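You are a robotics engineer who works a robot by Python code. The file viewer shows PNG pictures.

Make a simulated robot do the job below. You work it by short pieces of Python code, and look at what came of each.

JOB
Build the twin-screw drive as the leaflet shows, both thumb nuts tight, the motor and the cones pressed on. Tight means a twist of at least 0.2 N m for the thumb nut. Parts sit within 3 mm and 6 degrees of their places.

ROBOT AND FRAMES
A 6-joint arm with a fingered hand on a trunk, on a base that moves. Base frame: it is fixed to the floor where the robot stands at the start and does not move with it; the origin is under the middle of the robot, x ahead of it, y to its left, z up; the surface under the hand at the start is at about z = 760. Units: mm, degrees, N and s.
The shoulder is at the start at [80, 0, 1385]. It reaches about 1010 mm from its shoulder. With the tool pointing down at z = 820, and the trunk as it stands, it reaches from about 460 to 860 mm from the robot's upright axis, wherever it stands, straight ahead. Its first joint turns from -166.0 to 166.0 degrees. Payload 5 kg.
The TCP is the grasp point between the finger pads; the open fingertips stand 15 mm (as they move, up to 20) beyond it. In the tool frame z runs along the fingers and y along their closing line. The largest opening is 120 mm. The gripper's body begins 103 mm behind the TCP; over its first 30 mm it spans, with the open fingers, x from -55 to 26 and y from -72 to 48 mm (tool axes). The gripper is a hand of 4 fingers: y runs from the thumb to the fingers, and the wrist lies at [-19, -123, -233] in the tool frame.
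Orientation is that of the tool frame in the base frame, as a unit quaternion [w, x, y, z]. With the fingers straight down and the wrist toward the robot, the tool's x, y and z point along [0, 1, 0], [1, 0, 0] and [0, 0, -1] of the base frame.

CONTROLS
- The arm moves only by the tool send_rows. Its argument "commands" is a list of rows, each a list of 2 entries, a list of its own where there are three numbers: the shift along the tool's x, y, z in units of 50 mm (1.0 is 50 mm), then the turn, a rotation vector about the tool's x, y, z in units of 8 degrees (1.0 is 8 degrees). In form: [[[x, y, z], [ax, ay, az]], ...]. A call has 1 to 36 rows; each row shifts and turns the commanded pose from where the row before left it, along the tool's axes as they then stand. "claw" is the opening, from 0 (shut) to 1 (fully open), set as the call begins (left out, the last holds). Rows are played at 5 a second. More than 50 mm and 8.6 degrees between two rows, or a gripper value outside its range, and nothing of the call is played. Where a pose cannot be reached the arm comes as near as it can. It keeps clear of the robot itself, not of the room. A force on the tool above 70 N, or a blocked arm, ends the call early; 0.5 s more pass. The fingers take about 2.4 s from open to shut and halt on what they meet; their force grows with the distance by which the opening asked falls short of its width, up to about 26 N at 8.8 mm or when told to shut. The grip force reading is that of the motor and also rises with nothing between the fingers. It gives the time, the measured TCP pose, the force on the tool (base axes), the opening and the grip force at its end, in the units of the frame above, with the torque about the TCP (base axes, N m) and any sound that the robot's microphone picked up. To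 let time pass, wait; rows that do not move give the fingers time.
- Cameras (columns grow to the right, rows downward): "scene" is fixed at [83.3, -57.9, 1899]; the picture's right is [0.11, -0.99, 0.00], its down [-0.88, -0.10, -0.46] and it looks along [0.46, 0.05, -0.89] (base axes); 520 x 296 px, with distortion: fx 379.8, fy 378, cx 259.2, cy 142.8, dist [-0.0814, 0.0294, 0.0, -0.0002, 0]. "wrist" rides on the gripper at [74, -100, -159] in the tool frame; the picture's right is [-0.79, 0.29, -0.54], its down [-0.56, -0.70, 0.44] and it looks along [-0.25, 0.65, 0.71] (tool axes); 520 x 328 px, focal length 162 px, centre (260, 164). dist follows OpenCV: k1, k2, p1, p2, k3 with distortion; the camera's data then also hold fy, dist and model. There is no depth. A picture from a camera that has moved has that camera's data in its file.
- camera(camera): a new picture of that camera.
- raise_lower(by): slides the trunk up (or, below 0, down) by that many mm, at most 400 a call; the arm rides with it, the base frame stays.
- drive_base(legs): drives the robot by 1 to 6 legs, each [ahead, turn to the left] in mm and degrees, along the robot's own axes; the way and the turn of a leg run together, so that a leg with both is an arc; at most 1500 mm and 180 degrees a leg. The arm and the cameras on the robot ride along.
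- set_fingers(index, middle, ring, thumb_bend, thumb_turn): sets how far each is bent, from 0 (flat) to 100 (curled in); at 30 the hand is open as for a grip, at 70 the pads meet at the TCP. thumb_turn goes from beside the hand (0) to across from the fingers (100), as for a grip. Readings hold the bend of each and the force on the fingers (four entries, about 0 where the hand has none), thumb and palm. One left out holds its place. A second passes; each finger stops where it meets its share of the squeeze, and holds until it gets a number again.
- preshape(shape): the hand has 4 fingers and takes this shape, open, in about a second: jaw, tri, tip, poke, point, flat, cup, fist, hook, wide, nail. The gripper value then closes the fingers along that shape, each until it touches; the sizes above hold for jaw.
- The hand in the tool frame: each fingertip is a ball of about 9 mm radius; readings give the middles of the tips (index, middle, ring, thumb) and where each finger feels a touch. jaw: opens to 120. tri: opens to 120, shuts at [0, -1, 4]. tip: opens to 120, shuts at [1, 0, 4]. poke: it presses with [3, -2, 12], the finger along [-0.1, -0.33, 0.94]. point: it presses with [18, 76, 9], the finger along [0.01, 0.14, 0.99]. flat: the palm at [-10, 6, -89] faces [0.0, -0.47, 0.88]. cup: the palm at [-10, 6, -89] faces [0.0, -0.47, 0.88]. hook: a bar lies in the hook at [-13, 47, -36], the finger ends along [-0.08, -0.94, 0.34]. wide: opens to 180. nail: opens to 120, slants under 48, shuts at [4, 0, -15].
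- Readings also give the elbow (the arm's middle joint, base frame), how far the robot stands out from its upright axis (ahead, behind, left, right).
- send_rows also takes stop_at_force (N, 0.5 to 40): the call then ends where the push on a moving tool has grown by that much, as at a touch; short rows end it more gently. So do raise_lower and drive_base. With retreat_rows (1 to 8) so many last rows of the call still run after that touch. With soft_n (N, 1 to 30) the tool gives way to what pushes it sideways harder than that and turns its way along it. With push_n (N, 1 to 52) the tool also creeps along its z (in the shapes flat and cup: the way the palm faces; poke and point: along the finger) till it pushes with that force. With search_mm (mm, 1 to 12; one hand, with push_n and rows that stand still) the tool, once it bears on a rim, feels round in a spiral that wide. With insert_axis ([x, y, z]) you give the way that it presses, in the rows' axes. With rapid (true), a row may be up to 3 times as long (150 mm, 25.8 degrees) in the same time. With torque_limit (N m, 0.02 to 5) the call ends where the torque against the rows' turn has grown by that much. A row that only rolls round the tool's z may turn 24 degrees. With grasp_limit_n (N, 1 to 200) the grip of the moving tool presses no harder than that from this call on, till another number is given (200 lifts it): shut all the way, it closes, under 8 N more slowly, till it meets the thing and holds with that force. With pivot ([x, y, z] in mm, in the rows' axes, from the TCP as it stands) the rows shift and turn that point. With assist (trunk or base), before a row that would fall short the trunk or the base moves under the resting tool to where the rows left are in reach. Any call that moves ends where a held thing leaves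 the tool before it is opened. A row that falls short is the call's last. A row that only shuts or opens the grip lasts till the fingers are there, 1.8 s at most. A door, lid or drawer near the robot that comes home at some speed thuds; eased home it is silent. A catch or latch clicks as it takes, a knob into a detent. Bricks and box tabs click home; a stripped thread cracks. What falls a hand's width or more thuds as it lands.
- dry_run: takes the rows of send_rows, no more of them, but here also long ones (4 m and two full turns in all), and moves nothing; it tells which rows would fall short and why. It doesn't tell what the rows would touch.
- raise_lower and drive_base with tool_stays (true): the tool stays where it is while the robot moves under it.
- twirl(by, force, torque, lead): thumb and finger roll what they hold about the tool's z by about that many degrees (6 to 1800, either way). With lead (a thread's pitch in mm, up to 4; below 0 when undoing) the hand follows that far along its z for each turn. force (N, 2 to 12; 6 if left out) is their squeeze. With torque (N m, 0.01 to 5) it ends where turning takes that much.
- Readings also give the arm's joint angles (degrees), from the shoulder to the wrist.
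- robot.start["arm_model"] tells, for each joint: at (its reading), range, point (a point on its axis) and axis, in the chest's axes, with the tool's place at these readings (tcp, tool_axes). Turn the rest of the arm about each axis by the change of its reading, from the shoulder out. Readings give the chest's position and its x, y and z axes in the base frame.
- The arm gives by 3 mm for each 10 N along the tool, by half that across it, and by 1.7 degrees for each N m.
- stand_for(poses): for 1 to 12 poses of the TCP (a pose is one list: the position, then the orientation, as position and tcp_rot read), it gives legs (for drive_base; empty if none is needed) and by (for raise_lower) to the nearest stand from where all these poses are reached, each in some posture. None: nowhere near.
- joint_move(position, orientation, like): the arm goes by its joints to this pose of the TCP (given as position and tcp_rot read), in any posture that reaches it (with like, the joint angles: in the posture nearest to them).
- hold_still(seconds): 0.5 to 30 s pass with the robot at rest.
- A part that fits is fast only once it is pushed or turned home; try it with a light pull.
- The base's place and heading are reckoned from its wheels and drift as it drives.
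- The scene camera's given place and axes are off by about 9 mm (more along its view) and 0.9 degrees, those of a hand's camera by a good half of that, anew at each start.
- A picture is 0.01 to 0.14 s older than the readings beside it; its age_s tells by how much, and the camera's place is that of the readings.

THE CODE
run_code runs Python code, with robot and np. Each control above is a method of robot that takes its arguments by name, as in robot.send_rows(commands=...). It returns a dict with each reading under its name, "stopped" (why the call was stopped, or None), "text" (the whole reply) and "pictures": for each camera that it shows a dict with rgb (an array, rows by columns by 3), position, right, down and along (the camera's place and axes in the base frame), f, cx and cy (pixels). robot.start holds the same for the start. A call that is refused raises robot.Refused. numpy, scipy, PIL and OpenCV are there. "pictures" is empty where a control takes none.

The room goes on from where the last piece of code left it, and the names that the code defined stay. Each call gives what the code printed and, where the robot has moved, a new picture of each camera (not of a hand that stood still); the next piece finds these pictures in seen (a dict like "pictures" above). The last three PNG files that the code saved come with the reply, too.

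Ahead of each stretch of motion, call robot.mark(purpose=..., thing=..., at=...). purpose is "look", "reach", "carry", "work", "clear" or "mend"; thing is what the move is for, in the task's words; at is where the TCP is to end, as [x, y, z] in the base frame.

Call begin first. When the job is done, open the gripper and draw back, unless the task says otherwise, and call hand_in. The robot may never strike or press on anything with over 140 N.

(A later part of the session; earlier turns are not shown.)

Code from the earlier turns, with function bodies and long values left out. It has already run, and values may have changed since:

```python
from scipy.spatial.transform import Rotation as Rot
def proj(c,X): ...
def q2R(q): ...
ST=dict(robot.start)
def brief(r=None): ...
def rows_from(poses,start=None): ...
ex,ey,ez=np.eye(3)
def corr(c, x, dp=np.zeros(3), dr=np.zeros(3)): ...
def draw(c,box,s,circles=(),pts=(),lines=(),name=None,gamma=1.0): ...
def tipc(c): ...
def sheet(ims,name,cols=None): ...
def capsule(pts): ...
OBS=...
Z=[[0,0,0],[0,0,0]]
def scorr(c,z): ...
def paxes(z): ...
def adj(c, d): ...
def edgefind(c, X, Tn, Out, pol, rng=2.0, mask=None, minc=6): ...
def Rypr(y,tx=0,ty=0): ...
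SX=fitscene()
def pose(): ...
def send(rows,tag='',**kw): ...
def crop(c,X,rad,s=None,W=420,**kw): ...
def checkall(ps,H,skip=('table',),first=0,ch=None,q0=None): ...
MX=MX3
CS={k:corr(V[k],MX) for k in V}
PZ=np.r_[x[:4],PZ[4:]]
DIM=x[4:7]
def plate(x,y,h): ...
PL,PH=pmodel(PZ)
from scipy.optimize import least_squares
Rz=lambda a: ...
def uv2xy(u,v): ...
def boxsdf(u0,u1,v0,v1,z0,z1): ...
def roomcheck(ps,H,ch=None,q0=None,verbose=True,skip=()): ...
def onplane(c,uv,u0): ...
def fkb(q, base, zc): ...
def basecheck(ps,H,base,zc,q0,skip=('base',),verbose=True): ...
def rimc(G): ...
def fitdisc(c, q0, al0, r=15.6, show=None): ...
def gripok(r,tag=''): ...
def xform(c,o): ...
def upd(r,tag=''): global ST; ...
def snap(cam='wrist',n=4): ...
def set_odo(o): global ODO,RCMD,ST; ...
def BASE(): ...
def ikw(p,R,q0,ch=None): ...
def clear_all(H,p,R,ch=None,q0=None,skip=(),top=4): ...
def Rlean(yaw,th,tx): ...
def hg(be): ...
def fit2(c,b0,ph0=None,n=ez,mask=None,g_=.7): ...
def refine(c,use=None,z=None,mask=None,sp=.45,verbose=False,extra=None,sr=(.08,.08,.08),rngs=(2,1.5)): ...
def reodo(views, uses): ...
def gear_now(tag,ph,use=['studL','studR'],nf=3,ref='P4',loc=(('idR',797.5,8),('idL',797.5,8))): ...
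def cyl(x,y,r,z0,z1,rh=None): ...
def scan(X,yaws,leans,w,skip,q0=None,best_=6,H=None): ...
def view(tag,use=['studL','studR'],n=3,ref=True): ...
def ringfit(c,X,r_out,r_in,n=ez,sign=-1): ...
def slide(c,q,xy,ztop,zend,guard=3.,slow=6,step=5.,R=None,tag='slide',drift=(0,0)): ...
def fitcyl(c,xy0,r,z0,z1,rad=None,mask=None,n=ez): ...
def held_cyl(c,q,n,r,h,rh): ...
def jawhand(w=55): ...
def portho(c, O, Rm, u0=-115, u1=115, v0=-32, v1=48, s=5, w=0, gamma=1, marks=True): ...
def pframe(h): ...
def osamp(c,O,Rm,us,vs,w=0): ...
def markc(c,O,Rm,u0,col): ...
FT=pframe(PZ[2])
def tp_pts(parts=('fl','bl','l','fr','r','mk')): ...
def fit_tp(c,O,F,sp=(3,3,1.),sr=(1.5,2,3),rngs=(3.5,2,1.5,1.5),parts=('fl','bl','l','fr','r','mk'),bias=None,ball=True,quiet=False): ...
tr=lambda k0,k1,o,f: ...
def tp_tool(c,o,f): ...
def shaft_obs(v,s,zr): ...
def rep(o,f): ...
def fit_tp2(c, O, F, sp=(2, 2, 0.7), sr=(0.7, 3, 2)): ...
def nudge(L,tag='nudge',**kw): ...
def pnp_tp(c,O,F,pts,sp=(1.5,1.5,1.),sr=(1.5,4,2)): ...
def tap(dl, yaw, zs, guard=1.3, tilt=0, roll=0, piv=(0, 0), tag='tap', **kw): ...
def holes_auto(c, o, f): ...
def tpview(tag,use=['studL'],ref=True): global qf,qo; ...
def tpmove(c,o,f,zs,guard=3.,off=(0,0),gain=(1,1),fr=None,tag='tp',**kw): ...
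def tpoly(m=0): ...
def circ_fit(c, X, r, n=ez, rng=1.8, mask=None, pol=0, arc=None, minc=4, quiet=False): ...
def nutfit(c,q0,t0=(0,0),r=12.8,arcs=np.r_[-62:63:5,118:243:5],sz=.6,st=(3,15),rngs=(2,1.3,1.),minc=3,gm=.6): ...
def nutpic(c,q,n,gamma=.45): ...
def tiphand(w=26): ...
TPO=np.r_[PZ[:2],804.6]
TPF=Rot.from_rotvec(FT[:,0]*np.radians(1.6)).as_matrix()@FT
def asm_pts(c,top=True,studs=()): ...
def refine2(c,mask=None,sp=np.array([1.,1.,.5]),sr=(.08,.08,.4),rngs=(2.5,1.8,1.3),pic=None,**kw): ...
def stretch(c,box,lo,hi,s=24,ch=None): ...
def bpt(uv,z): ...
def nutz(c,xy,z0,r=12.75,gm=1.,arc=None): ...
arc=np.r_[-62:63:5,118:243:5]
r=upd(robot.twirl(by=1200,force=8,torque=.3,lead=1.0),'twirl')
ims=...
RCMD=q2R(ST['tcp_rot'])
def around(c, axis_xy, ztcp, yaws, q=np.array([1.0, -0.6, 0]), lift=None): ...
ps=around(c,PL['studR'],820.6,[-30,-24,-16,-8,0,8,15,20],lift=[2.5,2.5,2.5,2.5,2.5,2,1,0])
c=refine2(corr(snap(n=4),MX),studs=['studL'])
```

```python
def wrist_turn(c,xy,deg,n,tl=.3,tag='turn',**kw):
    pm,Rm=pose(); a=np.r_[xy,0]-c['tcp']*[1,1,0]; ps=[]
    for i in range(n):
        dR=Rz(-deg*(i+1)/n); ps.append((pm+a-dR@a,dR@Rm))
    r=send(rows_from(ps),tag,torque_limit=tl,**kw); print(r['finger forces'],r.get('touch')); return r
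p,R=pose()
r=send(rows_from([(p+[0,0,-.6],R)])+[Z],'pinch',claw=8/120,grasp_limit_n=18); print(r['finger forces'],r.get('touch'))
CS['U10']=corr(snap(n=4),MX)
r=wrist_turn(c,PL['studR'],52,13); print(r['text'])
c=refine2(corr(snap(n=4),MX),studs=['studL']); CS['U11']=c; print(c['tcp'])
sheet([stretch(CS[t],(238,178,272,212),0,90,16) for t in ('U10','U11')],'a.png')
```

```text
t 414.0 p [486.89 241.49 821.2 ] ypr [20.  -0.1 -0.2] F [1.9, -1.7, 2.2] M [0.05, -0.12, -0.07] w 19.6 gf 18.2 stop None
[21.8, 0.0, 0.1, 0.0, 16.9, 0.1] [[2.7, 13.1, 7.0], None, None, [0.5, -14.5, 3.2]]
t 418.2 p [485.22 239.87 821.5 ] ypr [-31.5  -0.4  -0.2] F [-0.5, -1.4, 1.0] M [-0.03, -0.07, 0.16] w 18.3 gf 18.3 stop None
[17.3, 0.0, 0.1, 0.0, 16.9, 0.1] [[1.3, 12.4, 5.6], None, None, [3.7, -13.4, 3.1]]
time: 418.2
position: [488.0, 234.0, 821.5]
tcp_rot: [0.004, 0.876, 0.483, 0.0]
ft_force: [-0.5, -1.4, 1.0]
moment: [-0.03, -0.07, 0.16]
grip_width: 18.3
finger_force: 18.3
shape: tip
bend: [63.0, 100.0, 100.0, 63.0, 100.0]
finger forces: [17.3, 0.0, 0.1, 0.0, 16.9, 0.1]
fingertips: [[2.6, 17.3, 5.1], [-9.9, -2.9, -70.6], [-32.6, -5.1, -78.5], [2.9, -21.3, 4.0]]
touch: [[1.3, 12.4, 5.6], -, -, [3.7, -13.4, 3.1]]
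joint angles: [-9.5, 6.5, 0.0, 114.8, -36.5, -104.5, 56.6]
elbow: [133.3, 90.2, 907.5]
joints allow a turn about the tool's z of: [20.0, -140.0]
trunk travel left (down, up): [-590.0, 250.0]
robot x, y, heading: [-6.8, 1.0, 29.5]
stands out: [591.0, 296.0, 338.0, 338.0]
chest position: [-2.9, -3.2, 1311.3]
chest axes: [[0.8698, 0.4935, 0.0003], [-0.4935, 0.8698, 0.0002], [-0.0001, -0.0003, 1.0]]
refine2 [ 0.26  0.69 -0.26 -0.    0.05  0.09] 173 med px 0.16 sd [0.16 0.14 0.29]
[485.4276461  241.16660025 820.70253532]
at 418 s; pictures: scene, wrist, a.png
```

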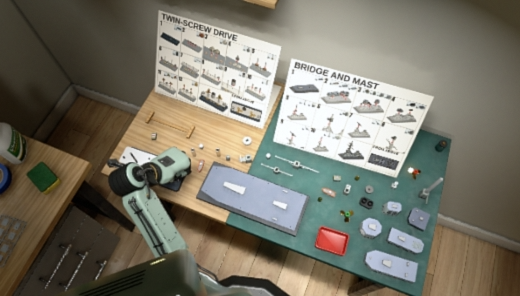

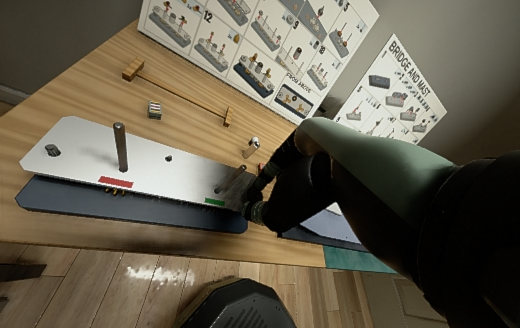

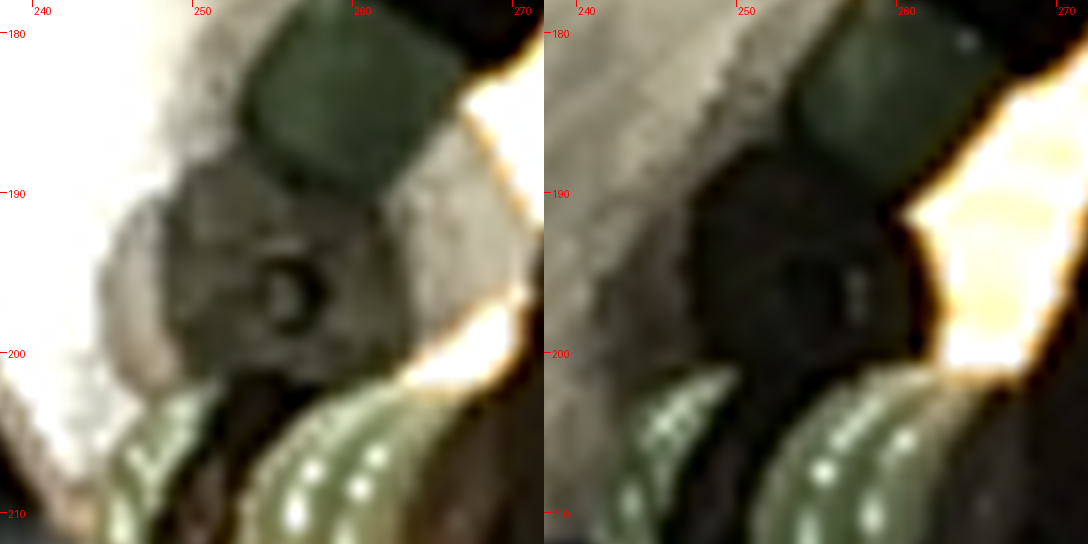

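```python
r=wrist_turn(c,PL['studR'],16,8,tl=.12,claw=0,grasp_limit_n=25); print(r['text'])
c=refine2(corr(snap(n=4),MX),studs=['studL']); CS['U12']=c; print(c['tcp'])
sheet([stretch(CS[t],(238,178,272,212),0,70,16) for t in ('U11','U12')],'a.png')
```

```text
t 420.3 p [489.33 246.33 825.  ] ypr [-47.9  -0.1   0.6] F [10.3, 10.3, 6.3] M [0.11, -0.07, 0.04] w 0.0 gf 25.2 stop None
[0.0, 0.1, 0.1, 0.1, 0.0, 0.0] None
time: 420.3
position: [492.2, 240.4, 825.0]
tcp_rot: [-0.001, 0.936, 0.353, 0.005]
ft_force: [10.3, 10.3, 6.3]
moment: [0.11, -0.07, 0.04]
grip_width: 0.0
finger_force: 25.2
shape: tip
bend: [71.0, 95.0, 97.0, 72.0, 100.0]
finger forces: [0.0, 0.1, 0.1, 0.1, 0.0, 0.0]
fingertips: [[4.2, 3.5, 3.6], [-10.9, -5.2, -59.9], [-33.5, -8.2, -70.6], [4.1, -6.1, 3.2]]
joint angles: [-11.1, 11.6, 0.0, 108.7, -40.9, -112.9, 70.4]
elbow: [158.9, 113.1, 919.2]
joints allow a turn about the tool's z of: [0.0, -150.0]
trunk travel left (down, up): [-590.0, 250.0]
robot x, y, heading: [-6.8, 0.9, 29.5]
stands out: [615.0, 296.0, 338.0, 338.0]
chest position: [-3.3, -2.1, 1311.1]
chest axes: [[0.8698, 0.4933, -0.0009], [-0.4933, 0.8698, -0.0007], [0.0005, 0.001, 1.0]]
refine2 [ 4.51 -1.1  -0.92 -0.05 -0.    1.84] 133 med px 0.19 sd [0.14 0.3  0.35]
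[494.75940701 245.67954264 823.8862754 ]
at 420 s; pictures: scene, wrist, a.png
```

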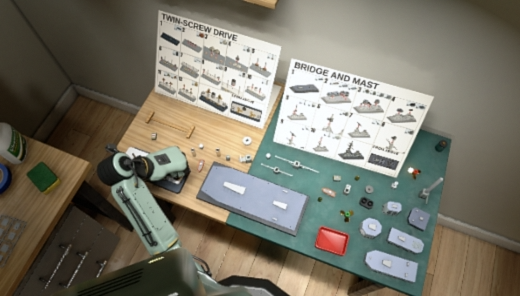

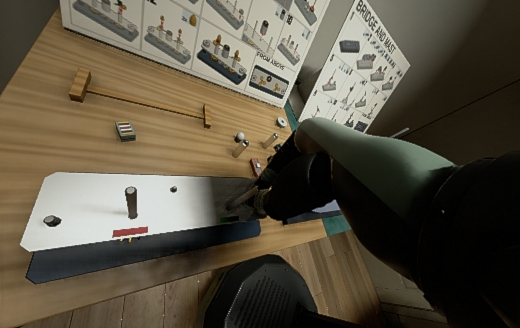

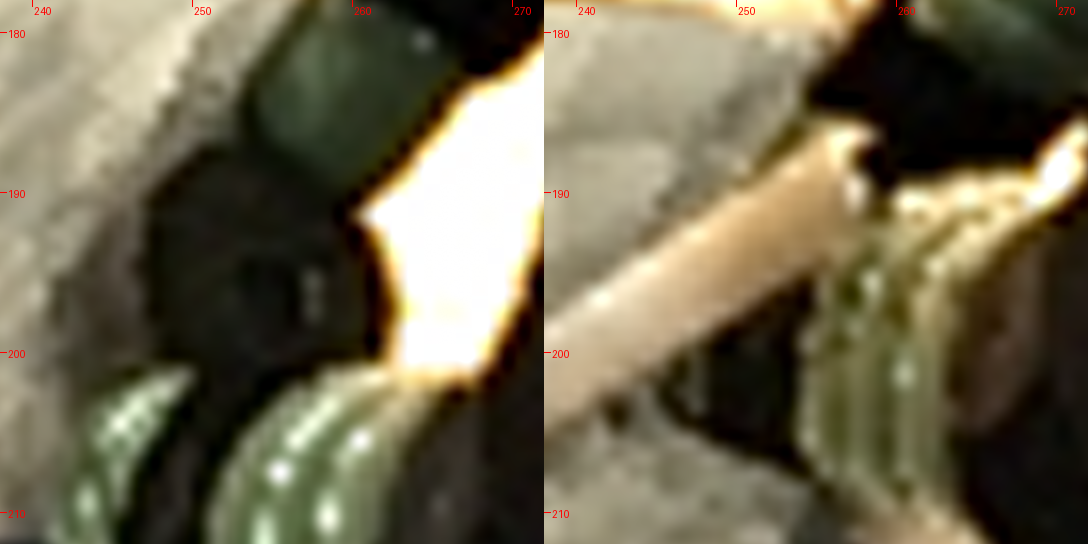

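```python
c0=corr(snap(n=6),MX); CS['U12']=c0
def outline(): 
    o_,a,b=paxes(PZ); L,Bk,Fr=DIM
    return [[o_+s*a+t*b+PZ[3]*ez for s,t in ((L,Bk),(L,-Fr),(-L,-Fr),(-L,Bk),(L,Bk))],[np.r_[v,804.6] for v in tpoly()+tpoly()[:1]]]
draw(c0,(0,100,330,328),3.6,gamma=.6,lines=outline(),circles=[((*PL[k],z),3) for k,z in (('studL',815),('studR',817),('shL',874),('shR',874))]+[((*PL['studR'],817),13)],name='a.png')
s=scorr(snap('scene'),SX); CS['S_U12']=s
sheet([draw(CS['S_K10'],(90,110,230,220),4.2,lines=outline()),draw(s,(90,110,230,220),4.2,lines=outline())],'b.png')
draw(c0,(215,160,295,235),12,gamma=.45,name='c.png',circles=tipc(c0))
print(clear_all(tiphand(0),np.array(ST['position']),q2R(ST['tcp_rot']),top=8))
```

```text
([(-0.7, 'studR'), (5.5, 'tp'), (11.8, 'sp2'), (17.7, 'sh2'), (26.3, 'g2'), (30.9, 'shR'), (34.7, 'plate'), (50.0, 'table')], array([ -11.12107865,   11.48673185,    0.        ,  108.74955014,
        -40.85187132, -112.84877437,   70.54309389]), np.float64(2.8765165592207543e-13))
at 420 s; pictures: a.png, b.png, c.png
```

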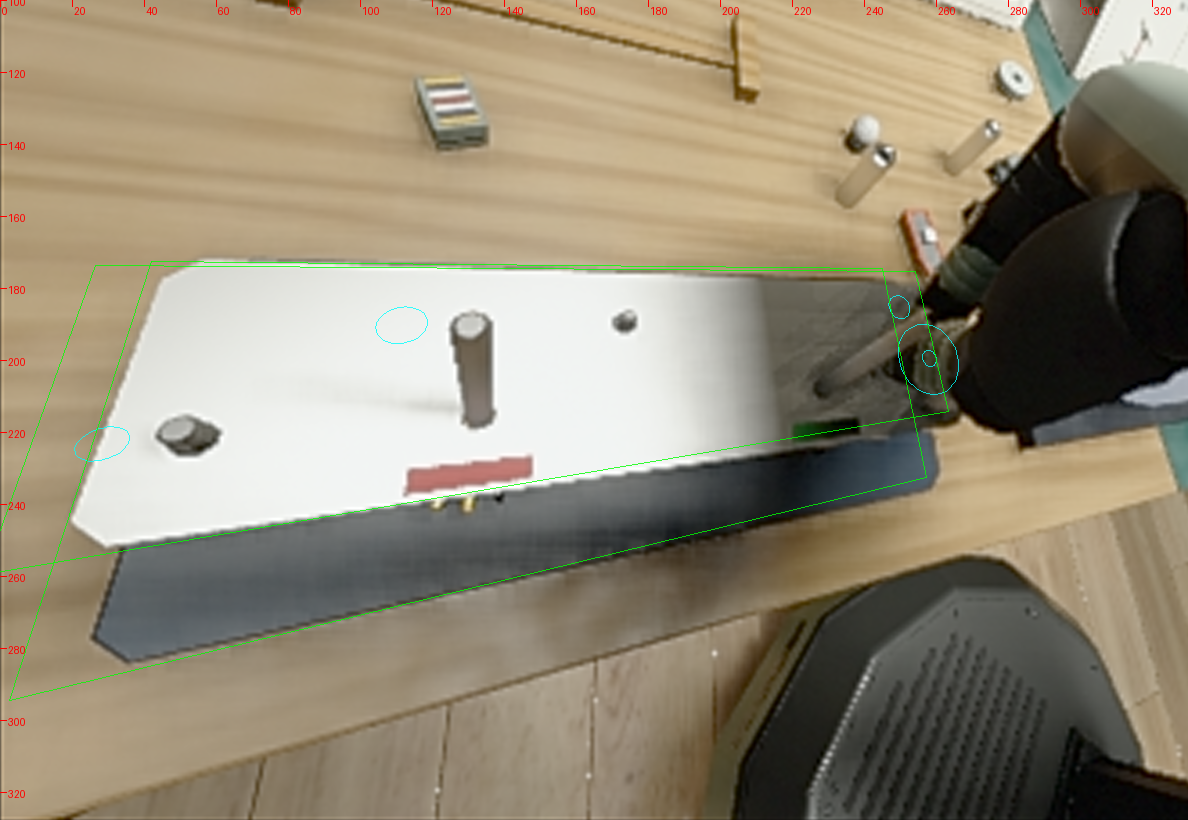

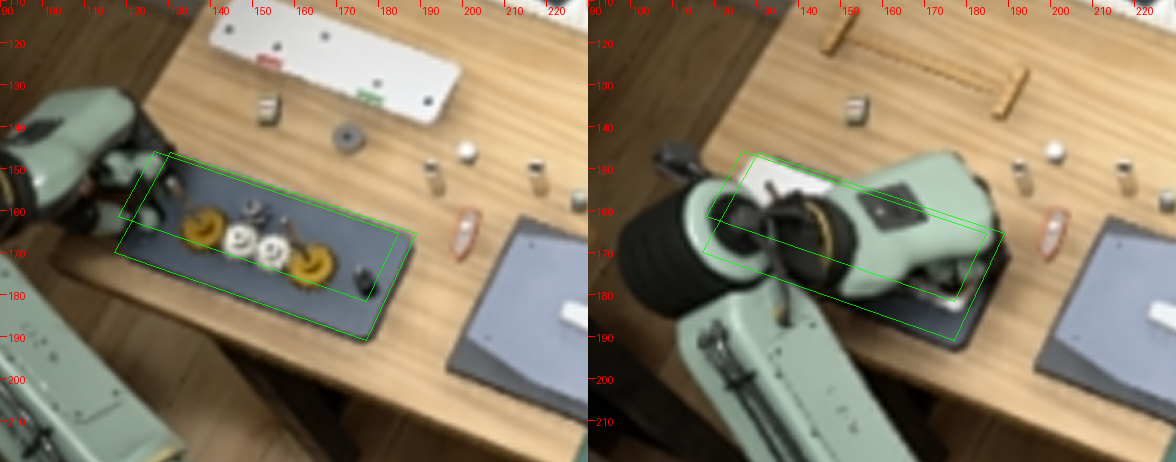

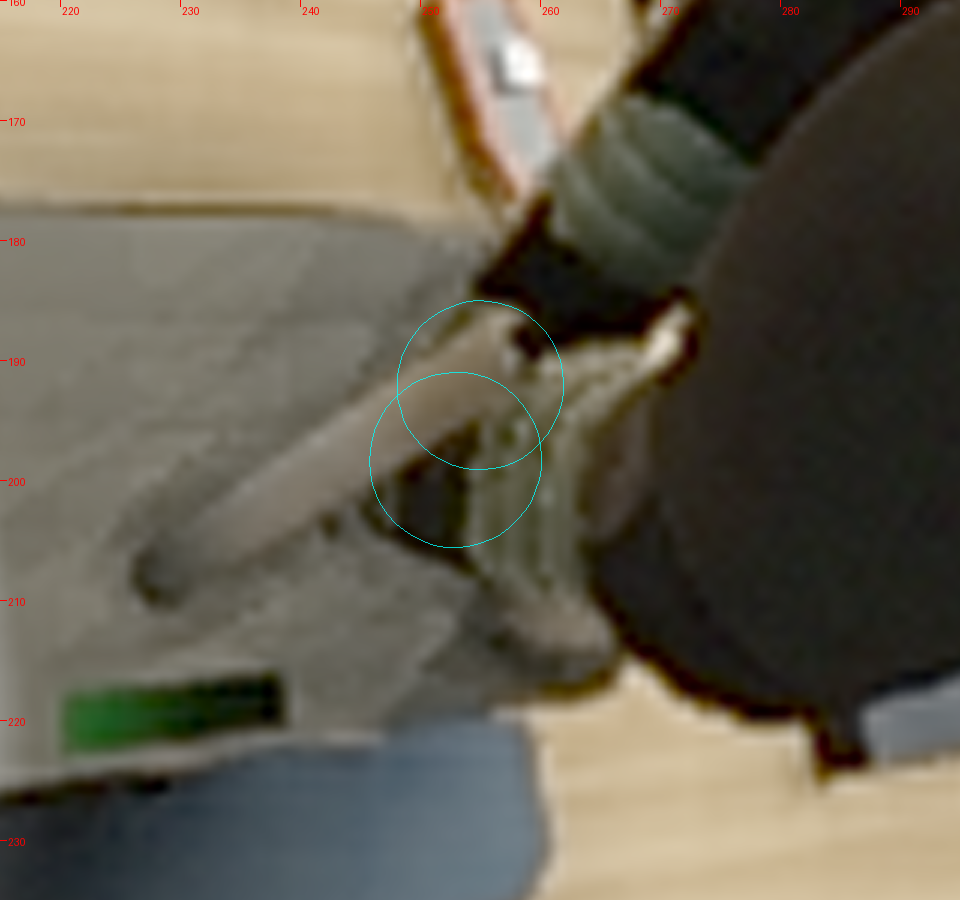

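```python
robot.mark(purpose='mend',thing='thumb nut',at=[488,243,834])
R=RCMD.copy(); p=np.array(ST['position'])
r=send(rows_from([(p+[2,3,4],R),(p+[3,4,8],R),(p+[2,2,12],Rypr(-42)),(p+[0,0,13],Rypr(-35))]),'relieve',claw=40/120,grasp_limit_n=15); print(r['finger forces'],r.get('touch'),r['fingertips'])
c0=corr(snap(n=6),MX); CS['U13']=c0
draw(c0,(0,100,330,328),3.6,gamma=.6,lines=outline(),circles=[((*PL[k],z),3) for k,z in (('studL',815),('studR',817),('shL',874),('shR',874))]+[((*PL['studR'],817),13)],name='a.png')
```

```text
t 421.6 p [484.1  240.95 833.8 ] ypr [-34.9   0.   -0.3] F [0.2, 1.1, 1.1] M [-0.01, 0.03, -0.01] w 41.5 gf 0.0 stop None
[0.1, 0.1, 0.0, 0.1, 0.1, 0.0] None [[0.3, 28.5, 4.5], [-10.7, -3.1, -55.7], [-33.0, -8.0, -66.8], [-0.7, -30.4, 2.8]]
at 422 s; pictures: scene, wrist, a.png
```

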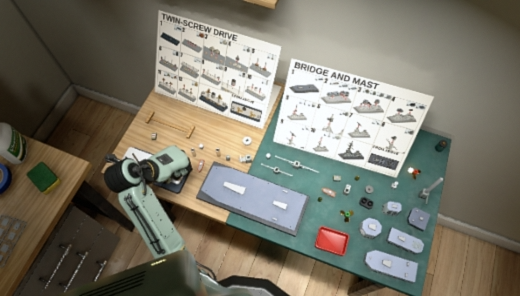

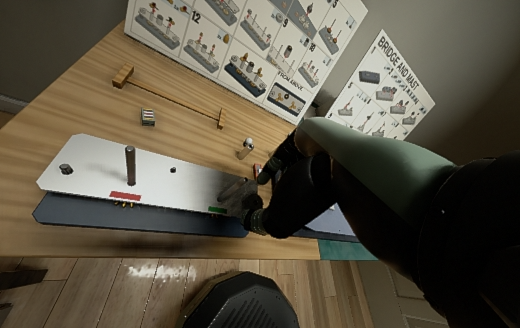

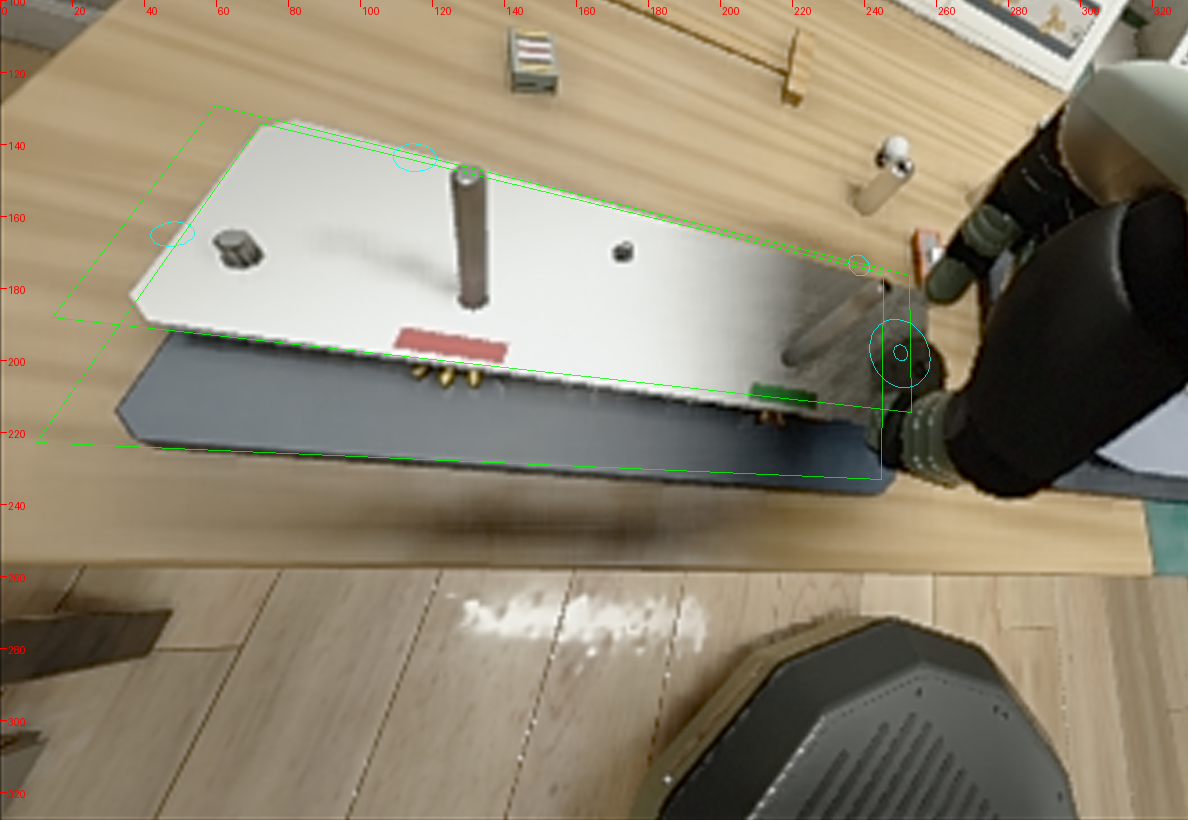

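```python
PZ_old=PZ.copy()
def set_plate(x,y,h,roll=None):
    global PZ,PL,FT,TPO,TPF,TROLL
    PZ=PZ.copy(); PZ[:3]=x,y,h; PL=plate(x,y,h); FT=pframe(h)
    if roll is not None: TROLL=roll
    TPO=np.r_[PZ[:2],TPZ]; TPF=Rot.from_rotvec(FT[:,0]*np.radians(TROLL)).as_matrix()@FT
    o_,a,b=paxes(PZ); L,Bk,Fr=DIM
    OBS['plate']=([(o_+s*a+t*b)[:2] for s,t in ((L,Bk),(L,-Fr),(-L,-Fr),(-L,Bk))],775.3); OBS['tp']=(tpoly(),805)
    for k in ('sp1','sp2','g1','g2','shL','shR','pin','pinion','gearL','gearR','teethL','teethR'): OBS.pop(k,None)
    for k,n_,r_,z in (('sh1','shL',3,875),('sh2','shR',3,875),('studL','studL',3,815),('studR','studR',13,817.5),('pinions','pin',2,812)):
        o=OBS.get(k,(0,0,r_,z)); OBS[k]=(*PL[n_],max(r_,o[2]),max(z,o[3]))
TPZ=804.6; TROLL=0.
def replate(c0,bias=(0,1.,0),**kw):
    # the plate's place from one view, the camera taken as right
    cb=adj(c0,np.r_[bias,0,0,0]); k=refine2(cb,sp=np.array([5,5,.5]),sr=(.08,.08,3),**kw); d=k['d']
    M=Rz(-d[5]); P=cb['tcp']+M@(np.r_[PZ[:2],0]-cb['tcp']-d[:3]); set_plate(P[0],P[1],PZ[2]-d[5]); print('plate',PZ[:3].round(2))
pts={('studL',815):(65.5,167.2),('shL',804.6):(131.3,183.2),('pin',811):(173,169),('shR',804.6):(220,199)}
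cb=adj(c0,np.r_[0,1.,0,0,0,0])
s=least_squares(lambda z:np.concatenate([proj(cb,np.r_[plate(*z)[k],h])-u for (k,h),u in pts.items()]),PZ[:3]); print(s.x,s.fun.round(1))
set_plate(*s.x,roll=0); replate(c0,studs=['studL']); 
c=refine2(c0,studs=['studL'],pic='a.png'); CS['U13']=c
nutz(c,np.array(PL['studR']),817,arc=arc); print(PZ[:3]-PZ_old[:3],PL)
```

```text
[501.97497592 326.69247947  75.36849086] [-1.3 -0.4  0.9  0.3  1.4 -0.6 -0.1  0.3]
refine2 [-0.49 -0.46  0.57  0.03  0.04  0.12] 176 med px 0.13 sd [0.15 0.14 0.3 ]
plate [502.65 327.11  75.24]
refine2 [-0.01  0.97  0.57  0.03  0.03  0.01] 176 med px 0.13 sd [0.15 0.14 0.29]
nut [ -0.19  -0.06 817.68  12.53] 28
[-3.40245279 -6.51041189 -1.96044387] {'pin': array([529.42222661, 334.53720167]), 'idL': array([506.21377969, 340.65013808]), 'idR': array([499.08202054, 313.57361667]), 'shL': array([514.36436157, 371.59473397]), 'shR': array([490.93143866, 282.62902078]), 'studL': array([526.08082302, 416.07759057]), 'studR': array([479.21497721, 238.14616418])}
at 422 s; pictures: a.png
```

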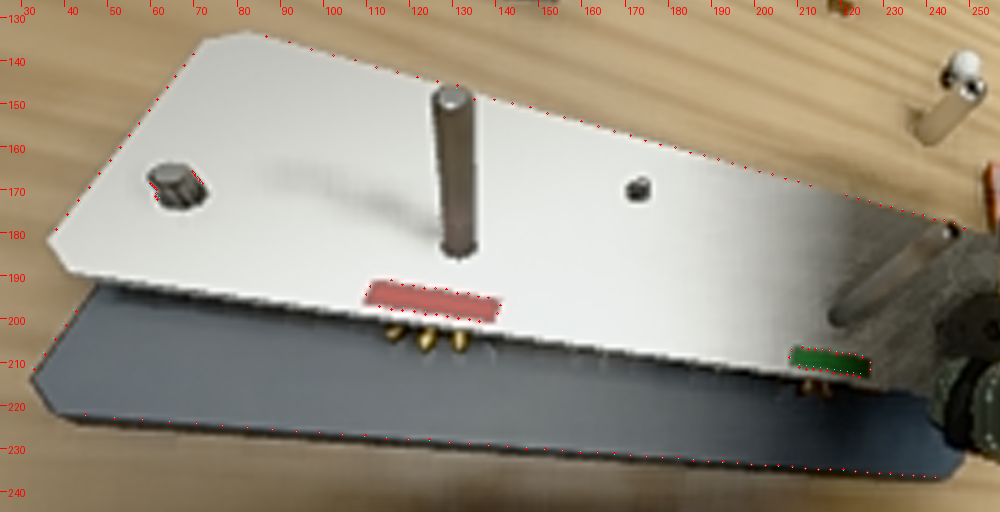

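```python
o,f=fit_tp(c,TPO,TPF,sp=(1,1,1),sr=(1,1,1),rngs=(1.2,.9,.9),parts=('fl','bl','l','mk')); rep(o,f)
def jawhand(w=55,ring=None):
    d=(w-26)/2
    H=capsule([((-.4,-23-d,3.3),9),((1,-38-.9*d,-20),11),((2,-50-.5*d,-66),14),((0,-45,-110),20)])+[np.array([0,-26-d,11.5,3.])]
    for x,z,dd in ((8,4.5,d),(-14,5,d),(-36,0,d if ring is None else (ring-26)/2)):
        H+=capsule([((x,22+dd,z),9),((x,31+.9*dd,z-15.5),9.5),((x,43+.5*dd,z-40),10.5),((x,40,-83),12)])+[np.array([x,24+dd,z+7,3.])]
    for x in (-40,-15,10):
        H+=capsule([((x,36,-90),15),((x,-15,-120),16),((x,-60,-145),18)])
    H+=capsule([((-19,-70,-180),36),((-19,-123,-233),50)])+capsule([((74,-100,-159),22),((30,-120,-200),15)])
    return np.array(H+capsule([((14,20,-95),15),((12,-30,-110),17),((10,-60,-140),19)]))
p,R=pose(); print(clear_all(jawhand(120),p+[0,0,-6],R)[0])
QJ=np.array([-2.5,1.3,0])
r=upd(robot.preshape(shape='jaw'),'jaw'); brief(r)
pm,Rm=pose(); off=np.array([0,-1.,0]); ps=[]
for y,z in ((-29,833),(-21,832),(-13,831),(-5,830),(3,829),(11,827),(18,825),(22,823.5),(22,823)):
    R=Rypr(y,-2); ps.append((np.r_[PL['studR'],z]-R@QJ+off,R))
ps[0]=((ps[0][0]+pm)/2,ps[0][1])
checkall(ps,jawhand(42),skip=('tp',)); checkall(ps,jawhand(100),skip=('tp',))
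r=send(rows_from(ps),'around',claw=40/120); print(r['finger forces'],r.get('touch'),r['fingertips'])
c=refine2(corr(snap(n=4),MX),studs=['studL']); CS['U14']=c; print(c['tcp'],'axis in tool',c['Rt'].T@(np.r_[PL['studR'],817.6]-c['tcp']))
nutz(c,np.array(PL['studR']),817,arc=arc)
crop(c,(*PL['studR'],818),32,W=700,gamma=.5,circles=[((*PL['studR'],817.6),12.8)]+[(c['tcp']+c['Rt']@t,9,'v') for t in c['tips']],name='a.png')
```

```text
d [-0.01 -0.73  0.76 -0.31 -0.09 -0.24] sd [0.22 0.22 0.61 0.34 0.32 0.14] {np.str_('fl'): (33, -0.14), np.str_('bl'): (37, 0.0), np.str_('l'): (21, -0.02), np.str_('mt'): (10, -0.57), np.str_('ml'): (2, 0.43), np.str_('mr'): (2, 0.21)}
studL [ -0.02  -0.32 800.21]; shL [ -0.02  -0.51 800.29]; pin [ -0.12  -0.64 800.47]; shR [ -0.02  -0.89 800.44]; studR [ -0.02  -1.08 800.51]
[(27.4, 'tp'), (27.7, 'sl1'), (34.9, 'deck'), (41.0, 'boat2')]
t 422.5 p [484.3  241.06 833.6 ] ypr [-35.1   0.1  -0.4] F [0.2, 0.6, -0.6] M [0.02, 0.02, 0.03] w 110.0 gf 0.1 stop None
ik 0.0 j6 104 n 9 studR:11 studR:11 studR:11 studR:10 studR:10 studR:9 studR:8 studR:8 studR:8
ik 0.0 j6 104 n 9 studR:38 studR:38 studR:38 studR:37 sh2:36 sh2:29 sh2:24 sh2:20 sh2:20
t 425.2 p [477.62 239.76 823.2 ] ypr [22.1 -1.8 -0. ] F [0.0, 0.4, 0.8] M [0.02, 0.0, -0.01] w 38.3 gf 0.0 stop None
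[0.0, 0.1, 0.0, 0.0, 0.1, 0.0] None [[7.9, 28.7, 5.6], [-14.1, 29.5, 4.9], [-35.4, 29.9, -0.3], [0.0, -29.9, 4.2]]
refine2 [ 0.15  0.93 -0.49 -0.02  0.02  0.1 ] 164 med px 0.08 sd [0.23 0.22 0.3 ]
[478.67698817 241.39616913 822.17171088] axis in tool [-3.21918658 -0.88361741  4.5390598 ]
nut [  0.     0.   817.42  12.42] 50
at 425 s; pictures: scene, wrist, a.png
```

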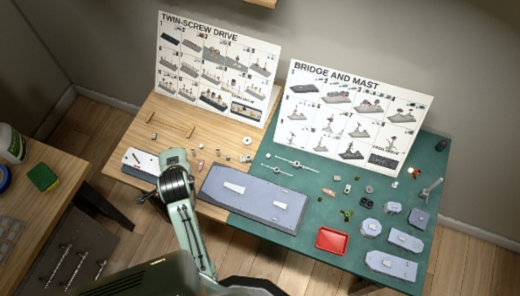

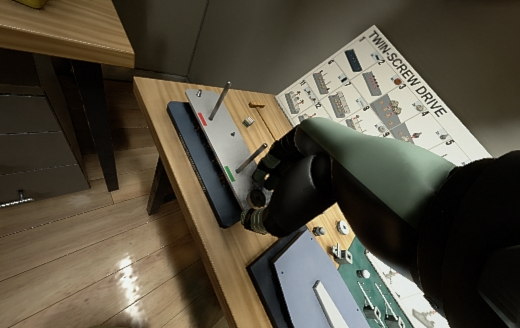

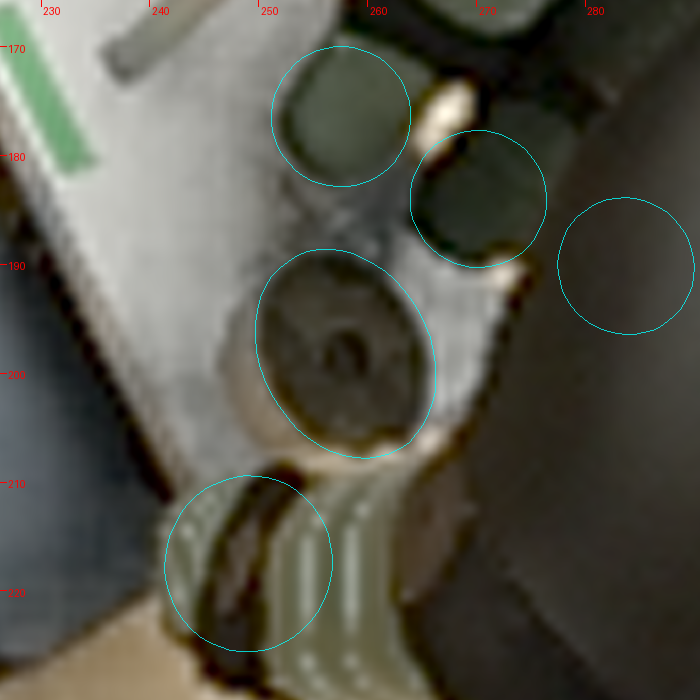

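```python
TPZ=805.1; set_plate(*PZ[:3])
robot.mark(purpose='work',thing='thumb nut',at=[478,240,820])
p,R=pose(); d=R@[-.5,-1.7,0]*[1,1,0]+[0,0,-2.1]
M0=np.array(ST['moment']); F0_=np.array(ST['ft_force'])
r=send(rows_from([(p+d,R)])+[Z],'grip',claw=6/120,grasp_limit_n=20); print(r['finger forces'],r.get('touch'),r['fingertips'])
c=refine2(corr(snap(n=4),MX),studs=['studL']); CS['U15']=c; print(c['tcp'],'axis in tool',c['Rt'].T@(np.r_[PL['studR'],817.4]-c['tcp']))
crop(c,(*PL['studR'],818),32,W=700,gamma=.5,circles=[((*PL['studR'],817.4),12.8)],name='a.png')
```

```text
t 426.1 p [478.03 238.57 820.8 ] ypr [22.1 -2.  -0. ] F [-1.1, -1.1, 0.0] M [-0.01, -0.04, -0.01] w 19.3 gf 17.9 stop None
[1.8, 0.4, 0.0, 0.0, 3.6, 0.1] [[2.6, 11.9, 4.4], [-9.7, 12.3, 3.7], None, [-1.3, -11.7, 3.9]] [[8.1, 18.9, 5.0], [-14.0, 19.1, 5.2], [-34.4, 16.0, 0.8], [-0.1, -20.1, 4.1]]
refine2 [0.22 1.56 0.59 0.05 0.01 0.12] 168 med px 0.09 sd [0.23 0.22 0.3 ]
[477.59620812 240.18798481 820.62835068] axis in tool [-2.50667949  0.62165425  3.24630669]
at 426 s; pictures: scene, wrist, a.png
```

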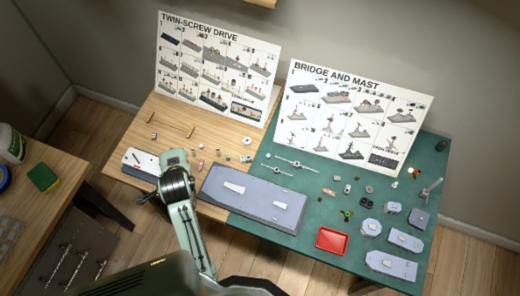

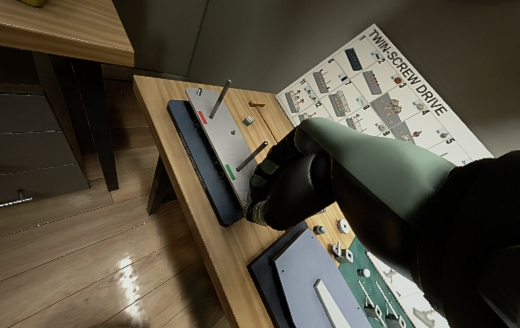

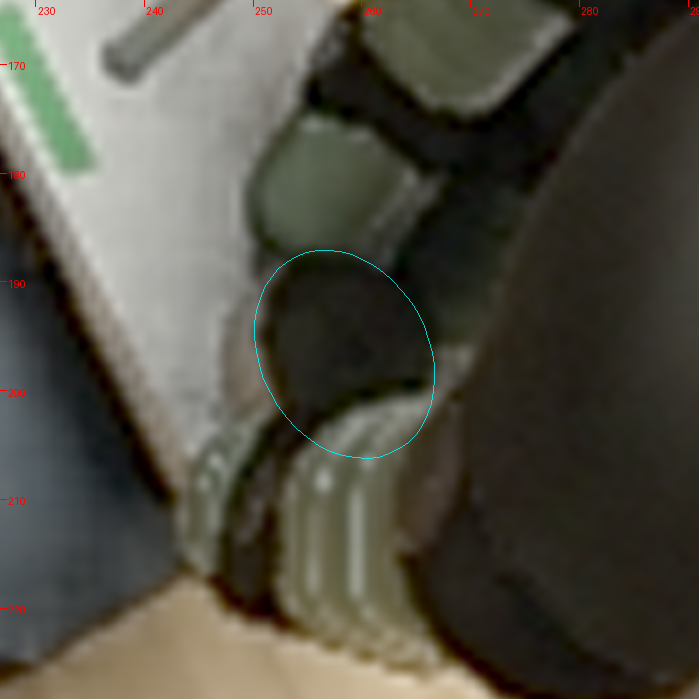

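```python
r=send([Z,Z,Z],'grip',claw=6/120); print(r['finger forces'],r.get('touch'),r['fingertips'])
```

```text
t 427.2 p [476.64 238.35 820.3 ] ypr [22.1 -1.9  0.1] F [-1.8, 1.6, 0.6] M [0.0, -0.01, -0.01] w 20.1 gf 20.0 stop None
[9.2, 6.3, 0.0, 0.0, 15.5, 0.0] [[4.1, 12.3, 4.2], [-10.5, 11.5, 4.2], None, [-2.4, -11.1, 3.4]] [[8.1, 17.2, 4.0], [-14.3, 17.6, 4.0], [-34.9, 13.8, 1.6], [1.6, -18.0, 2.3]]
at 427 s; pictures: scene, wrist
```

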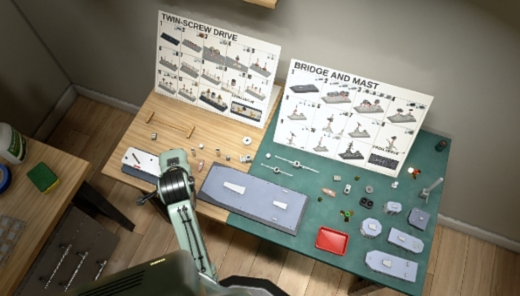

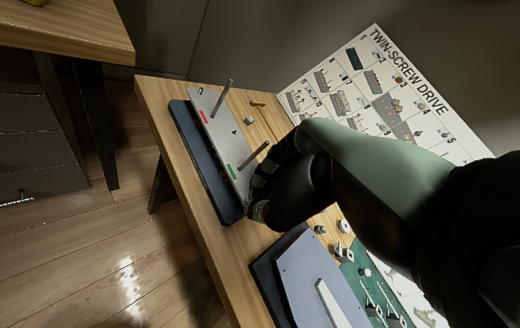

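```python
c=refine2(corr(snap(n=4),MX),studs=['studL']); CS['U16']=c
r=wrist_turn(c,PL['studR'],24,8,tl=.3); print(r['fingertips'])
c=refine2(corr(snap(n=4),MX),studs=['studL']); CS['U17']=c; print(c['tcp'],'axis in tool',c['Rt'].T@(np.r_[PL['studR'],817.4]-c['tcp']))
sheet([stretch(CS[t],(238,175,275,212),0,70,15) for t in ('U16','U17')],'a.png')
```

```text
refine2 [-0.43  1.38  0.04  0.02  0.01  0.07] 167 med px 0.07 sd [0.23 0.23 0.3 ]
t 429.3 p [477.09 241.66 819.7 ] ypr [-1.8 -1.6  0.2] F [-3.2, 3.9, -0.6] M [0.02, -0.01, 0.13] w 18.8 gf 20.4 stop None
[11.0, 5.3, 0.0, 0.0, 16.5, 0.0] [[4.9, 10.8, 4.5], [-11.6, 11.5, 3.9], None, [-2.2, -10.8, 3.2]]
[[7.6, 15.6, 4.1], [-14.3, 17.6, 4.0], [-34.9, 13.8, 1.6], [-2.9, -17.9, 3.5]]
refine2 [0.17 1.59 0.35 0.03 0.01 0.02] 167 med px 0.09 sd [0.22 0.22 0.32]
[477.5137813  243.04359302 820.46848105] axis in tool [-4.8626044   1.73731653  3.10324717]
at 429 s; pictures: scene, wrist, a.png
```

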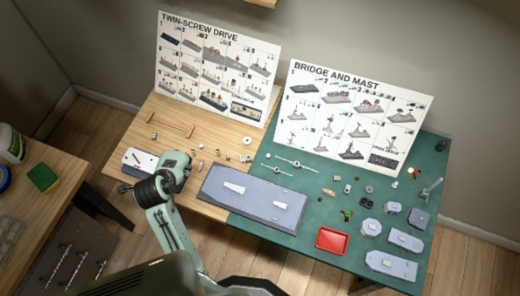

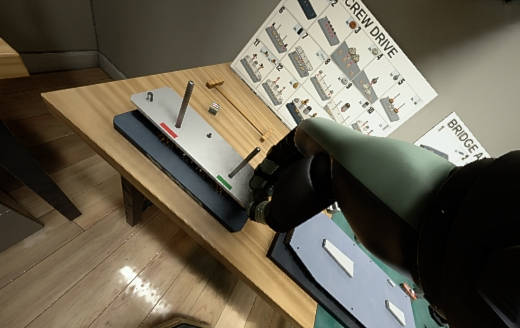

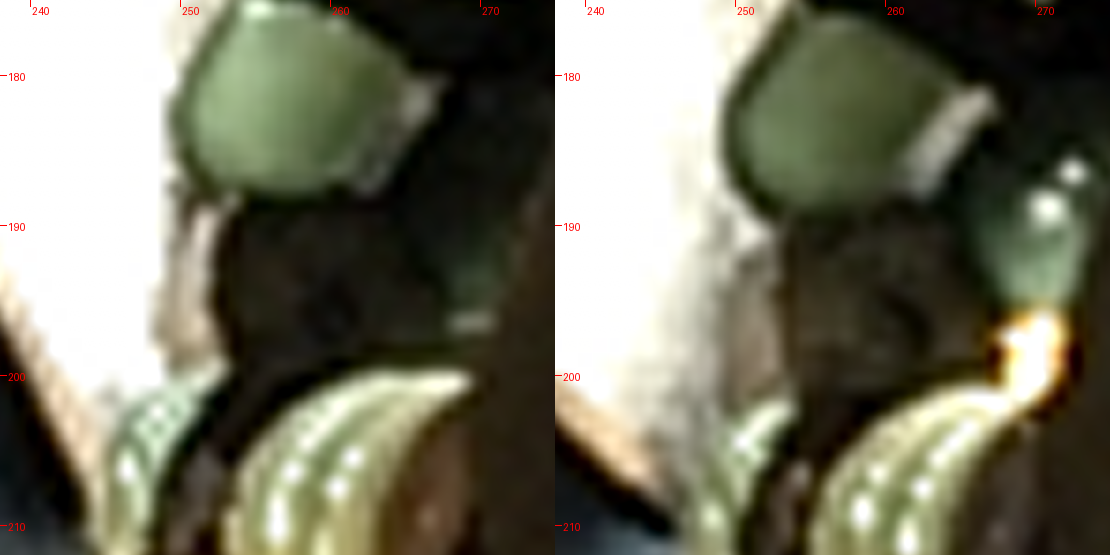

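```python
def axis_torque(c,xy,r):
    a=(np.r_[xy,0]-c['tcp'])/1000; F=r.get('mean force',r['ft_force']); return r['moment'][2]-(a[0]*F[1]-a[1]*F[0])
r=wrist_turn(c,PL['studR'],22,8,tl=.16); print(r['fingertips'])
c=refine2(corr(snap(n=4),MX),studs=['studL']); CS['U18']=c; print(c['tcp'],'axis in tool',c['Rt'].T@(np.r_[PL['studR'],817.4]-c['tcp']),axis_torque(c,PL['studR'],r))
sheet([stretch(CS[t],(238,175,275,212),0,70,15) for t in ('U17','U18')],'a.png')
```

```text
t 431.2 p [481.36 244.12 820.7 ] ypr [-23.4  -1.9  -0. ] F [2.7, 8.9, -0.3] M [0.02, 0.02, 0.11] w 15.7 gf 20.2 stop None
[5.7, 10.0, 0.1, 0.0, 16.5, 0.0] [[1.9, 6.9, 3.0], [-13.2, 12.8, 5.1], None, [1.1, -7.9, 3.1]]
[[7.2, 11.2, 3.0], [-15.1, 19.0, 4.7], [-35.2, 11.8, 0.6], [4.4, -13.8, 3.0]]
refine2 [0.58 1.38 0.67 0.04 0.02 0.09] 169 med px 0.11 sd [0.17 0.14 0.29]
[481.84902152 246.34902594 820.92509811] axis in tool [-8.59237564  0.7003934   3.5108908 ] 0.11129526768647226
at 431 s; pictures: scene, wrist, a.png
```

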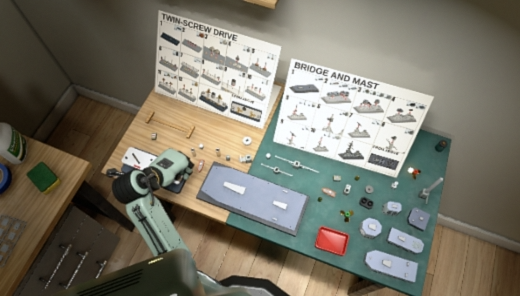

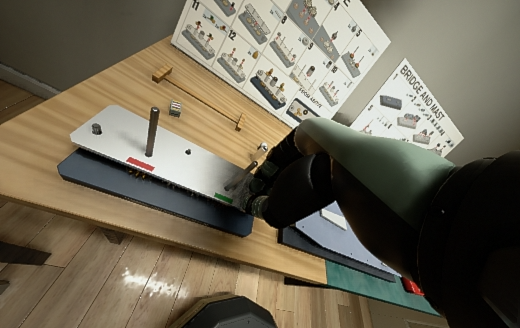

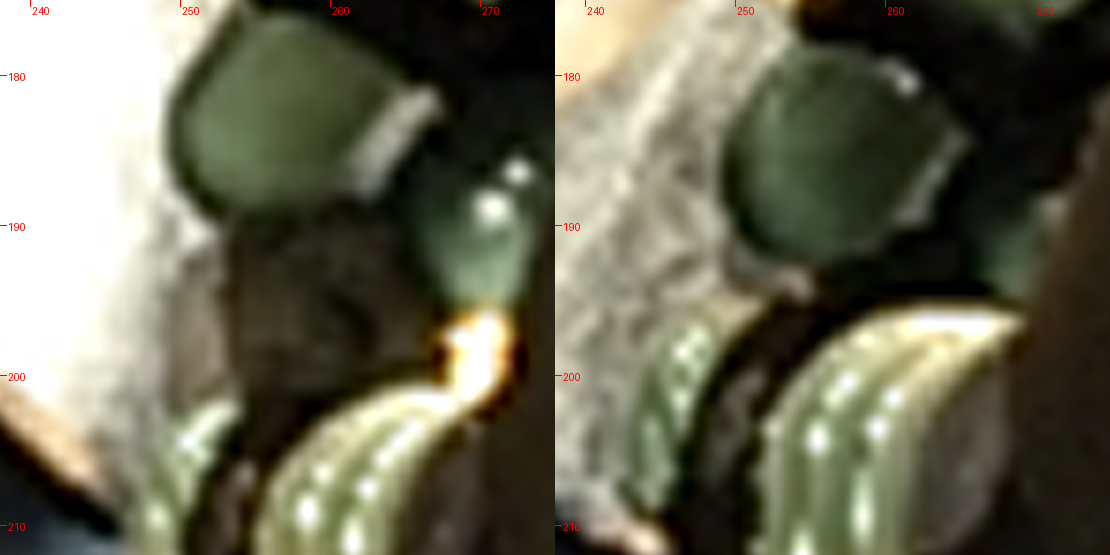

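```python
p,R=pose()
r=send(rows_from([(p+[1,2,1],R),(p+[1,1,2],R)])+[Z],'open',claw=42/120); print(r['finger forces'],r.get('touch'),r['fingertips'])
c=refine2(corr(snap(n=12),MX),studs=['studL']); CS['U19']=c; print(c['tcp'],'axis in tool',c['Rt'].T@(np.r_[PL['studR'],817.4]-c['tcp']))
def facet(c,xy,z,h0,pol=1,arcs=None,pic=False):
    t=np.radians(np.arange(0,360,2.5)); E=np.c_[np.cos(t),np.sin(t),0*t]; T=np.cross(ez,E); X=np.r_[xy,z]
    az=np.degrees(np.arctan2(*(E@c['Rt'])[:,[1,0]].T)); keep=np.ones(len(t),bool) if arcs is None else np.any([(abs((az-a+180)%360-180)<w) for a,w in arcs],0)
    v=dict(c); v['rgb']=255*(np.clip(np.asarray(c['rgb'],float),0,255)/255)**.8
    u,n,ok=edgefind(v,X+12.5*E,T,E,pol,rng=1.3,mask=np.zeros((328,520),np.uint8),minc=4); ok&=keep
    e=((u-proj(c,X+12.5*E))*n).sum(1)/((proj(c,X+13.5*E)-proj(c,X+12.5*E))*n).sum(1); a=t-np.radians(h0)
    A=np.stack([np.ones_like(a)]+[f(k*a) for k in (1,2,3,4,12) for f in (np.cos,np.sin)],1)[ok]
    s=least_squares(lambda x:np.r_[A@x-e[ok],x[1:9]*.3],np.zeros(11),loss='soft_l1',f_scale=.15); x=s.x
    return round(float(np.degrees(np.arctan2(x[10],x[9]))/12%30),1),round(float(np.hypot(x[9],x[10])),2),int(ok.sum()),round(float(s.fun.std()),2)
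oldR=plate(*PZ_old[:3])['studR']
for t,xy,z,h in (('U7',oldR,819.8,PZ_old[2]),('U8',oldR,817.5,PZ_old[2]),('U9',oldR,817.7,PZ_old[2]),('U10',oldR,817.7,PZ_old[2]),('U11',oldR,817.5,PZ_old[2]),('U13',PL['studR'],817.5,PZ[2]),('U14',PL['studR'],817.4,PZ[2]),('U19',PL['studR'],817.4,PZ[2])):
    print(t,facet(CS[t],np.array(xy),z,h),facet(CS[t],np.array(xy),z,h,arcs=[(0,60),(180,60)]))
sheet([crop(CS[t],(*PL['studR'],817),16,W=380,gamma=.45) for t in ('U13','U14','U19')],'a.png')
```

```text
t 432.3 p [481.28 242.11 822.2 ] ypr [-23.9  -2.   -0.1] F [0.8, -0.1, -0.4] M [0.04, -0.01, 0.01] w 28.5 gf 0.1 stop None
[0.0, 0.0, 0.1, 0.0, 0.1, 0.1] None [[6.8, 21.2, 4.0], [-14.4, 25.7, 5.3], [-35.2, 21.0, 1.1], [2.6, -24.5, 2.9]]
refine2 [-0.44  0.36  0.43  0.03  0.04  0.1 ] 168 med px 0.13 sd [0.17 0.14 0.29]
[481.45802571 243.20603495 822.06126893] axis in tool [-5.53537832 -0.17182745  4.65662783]
U7 (17.7, 0.13, 113, 0.33) (18.4, 0.19, 86, 0.29)
U8 (20.0, 0.08, 129, 0.26) (19.9, 0.05, 96, 0.13)
U9 (15.6, 0.1, 144, 0.24) (16.4, 0.07, 96, 0.24)
U10 (23.1, 0.11, 123, 0.64) (7.6, 0.1, 86, 0.44)
U11 (2.7, 0.07, 118, 0.43) (6.7, 0.05, 85, 0.34)
U13 (0.2, 0.13, 106, 0.38) (29.2, 0.21, 67, 0.32)
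U14 (4.9, 0.09, 144, 0.19) (8.4, 0.09, 96, 0.2)
U19 (25.9, 0.11, 111, 0.3) (27.4, 0.14, 75, 0.13)
at 432 s; pictures: scene, wrist, a.png
```

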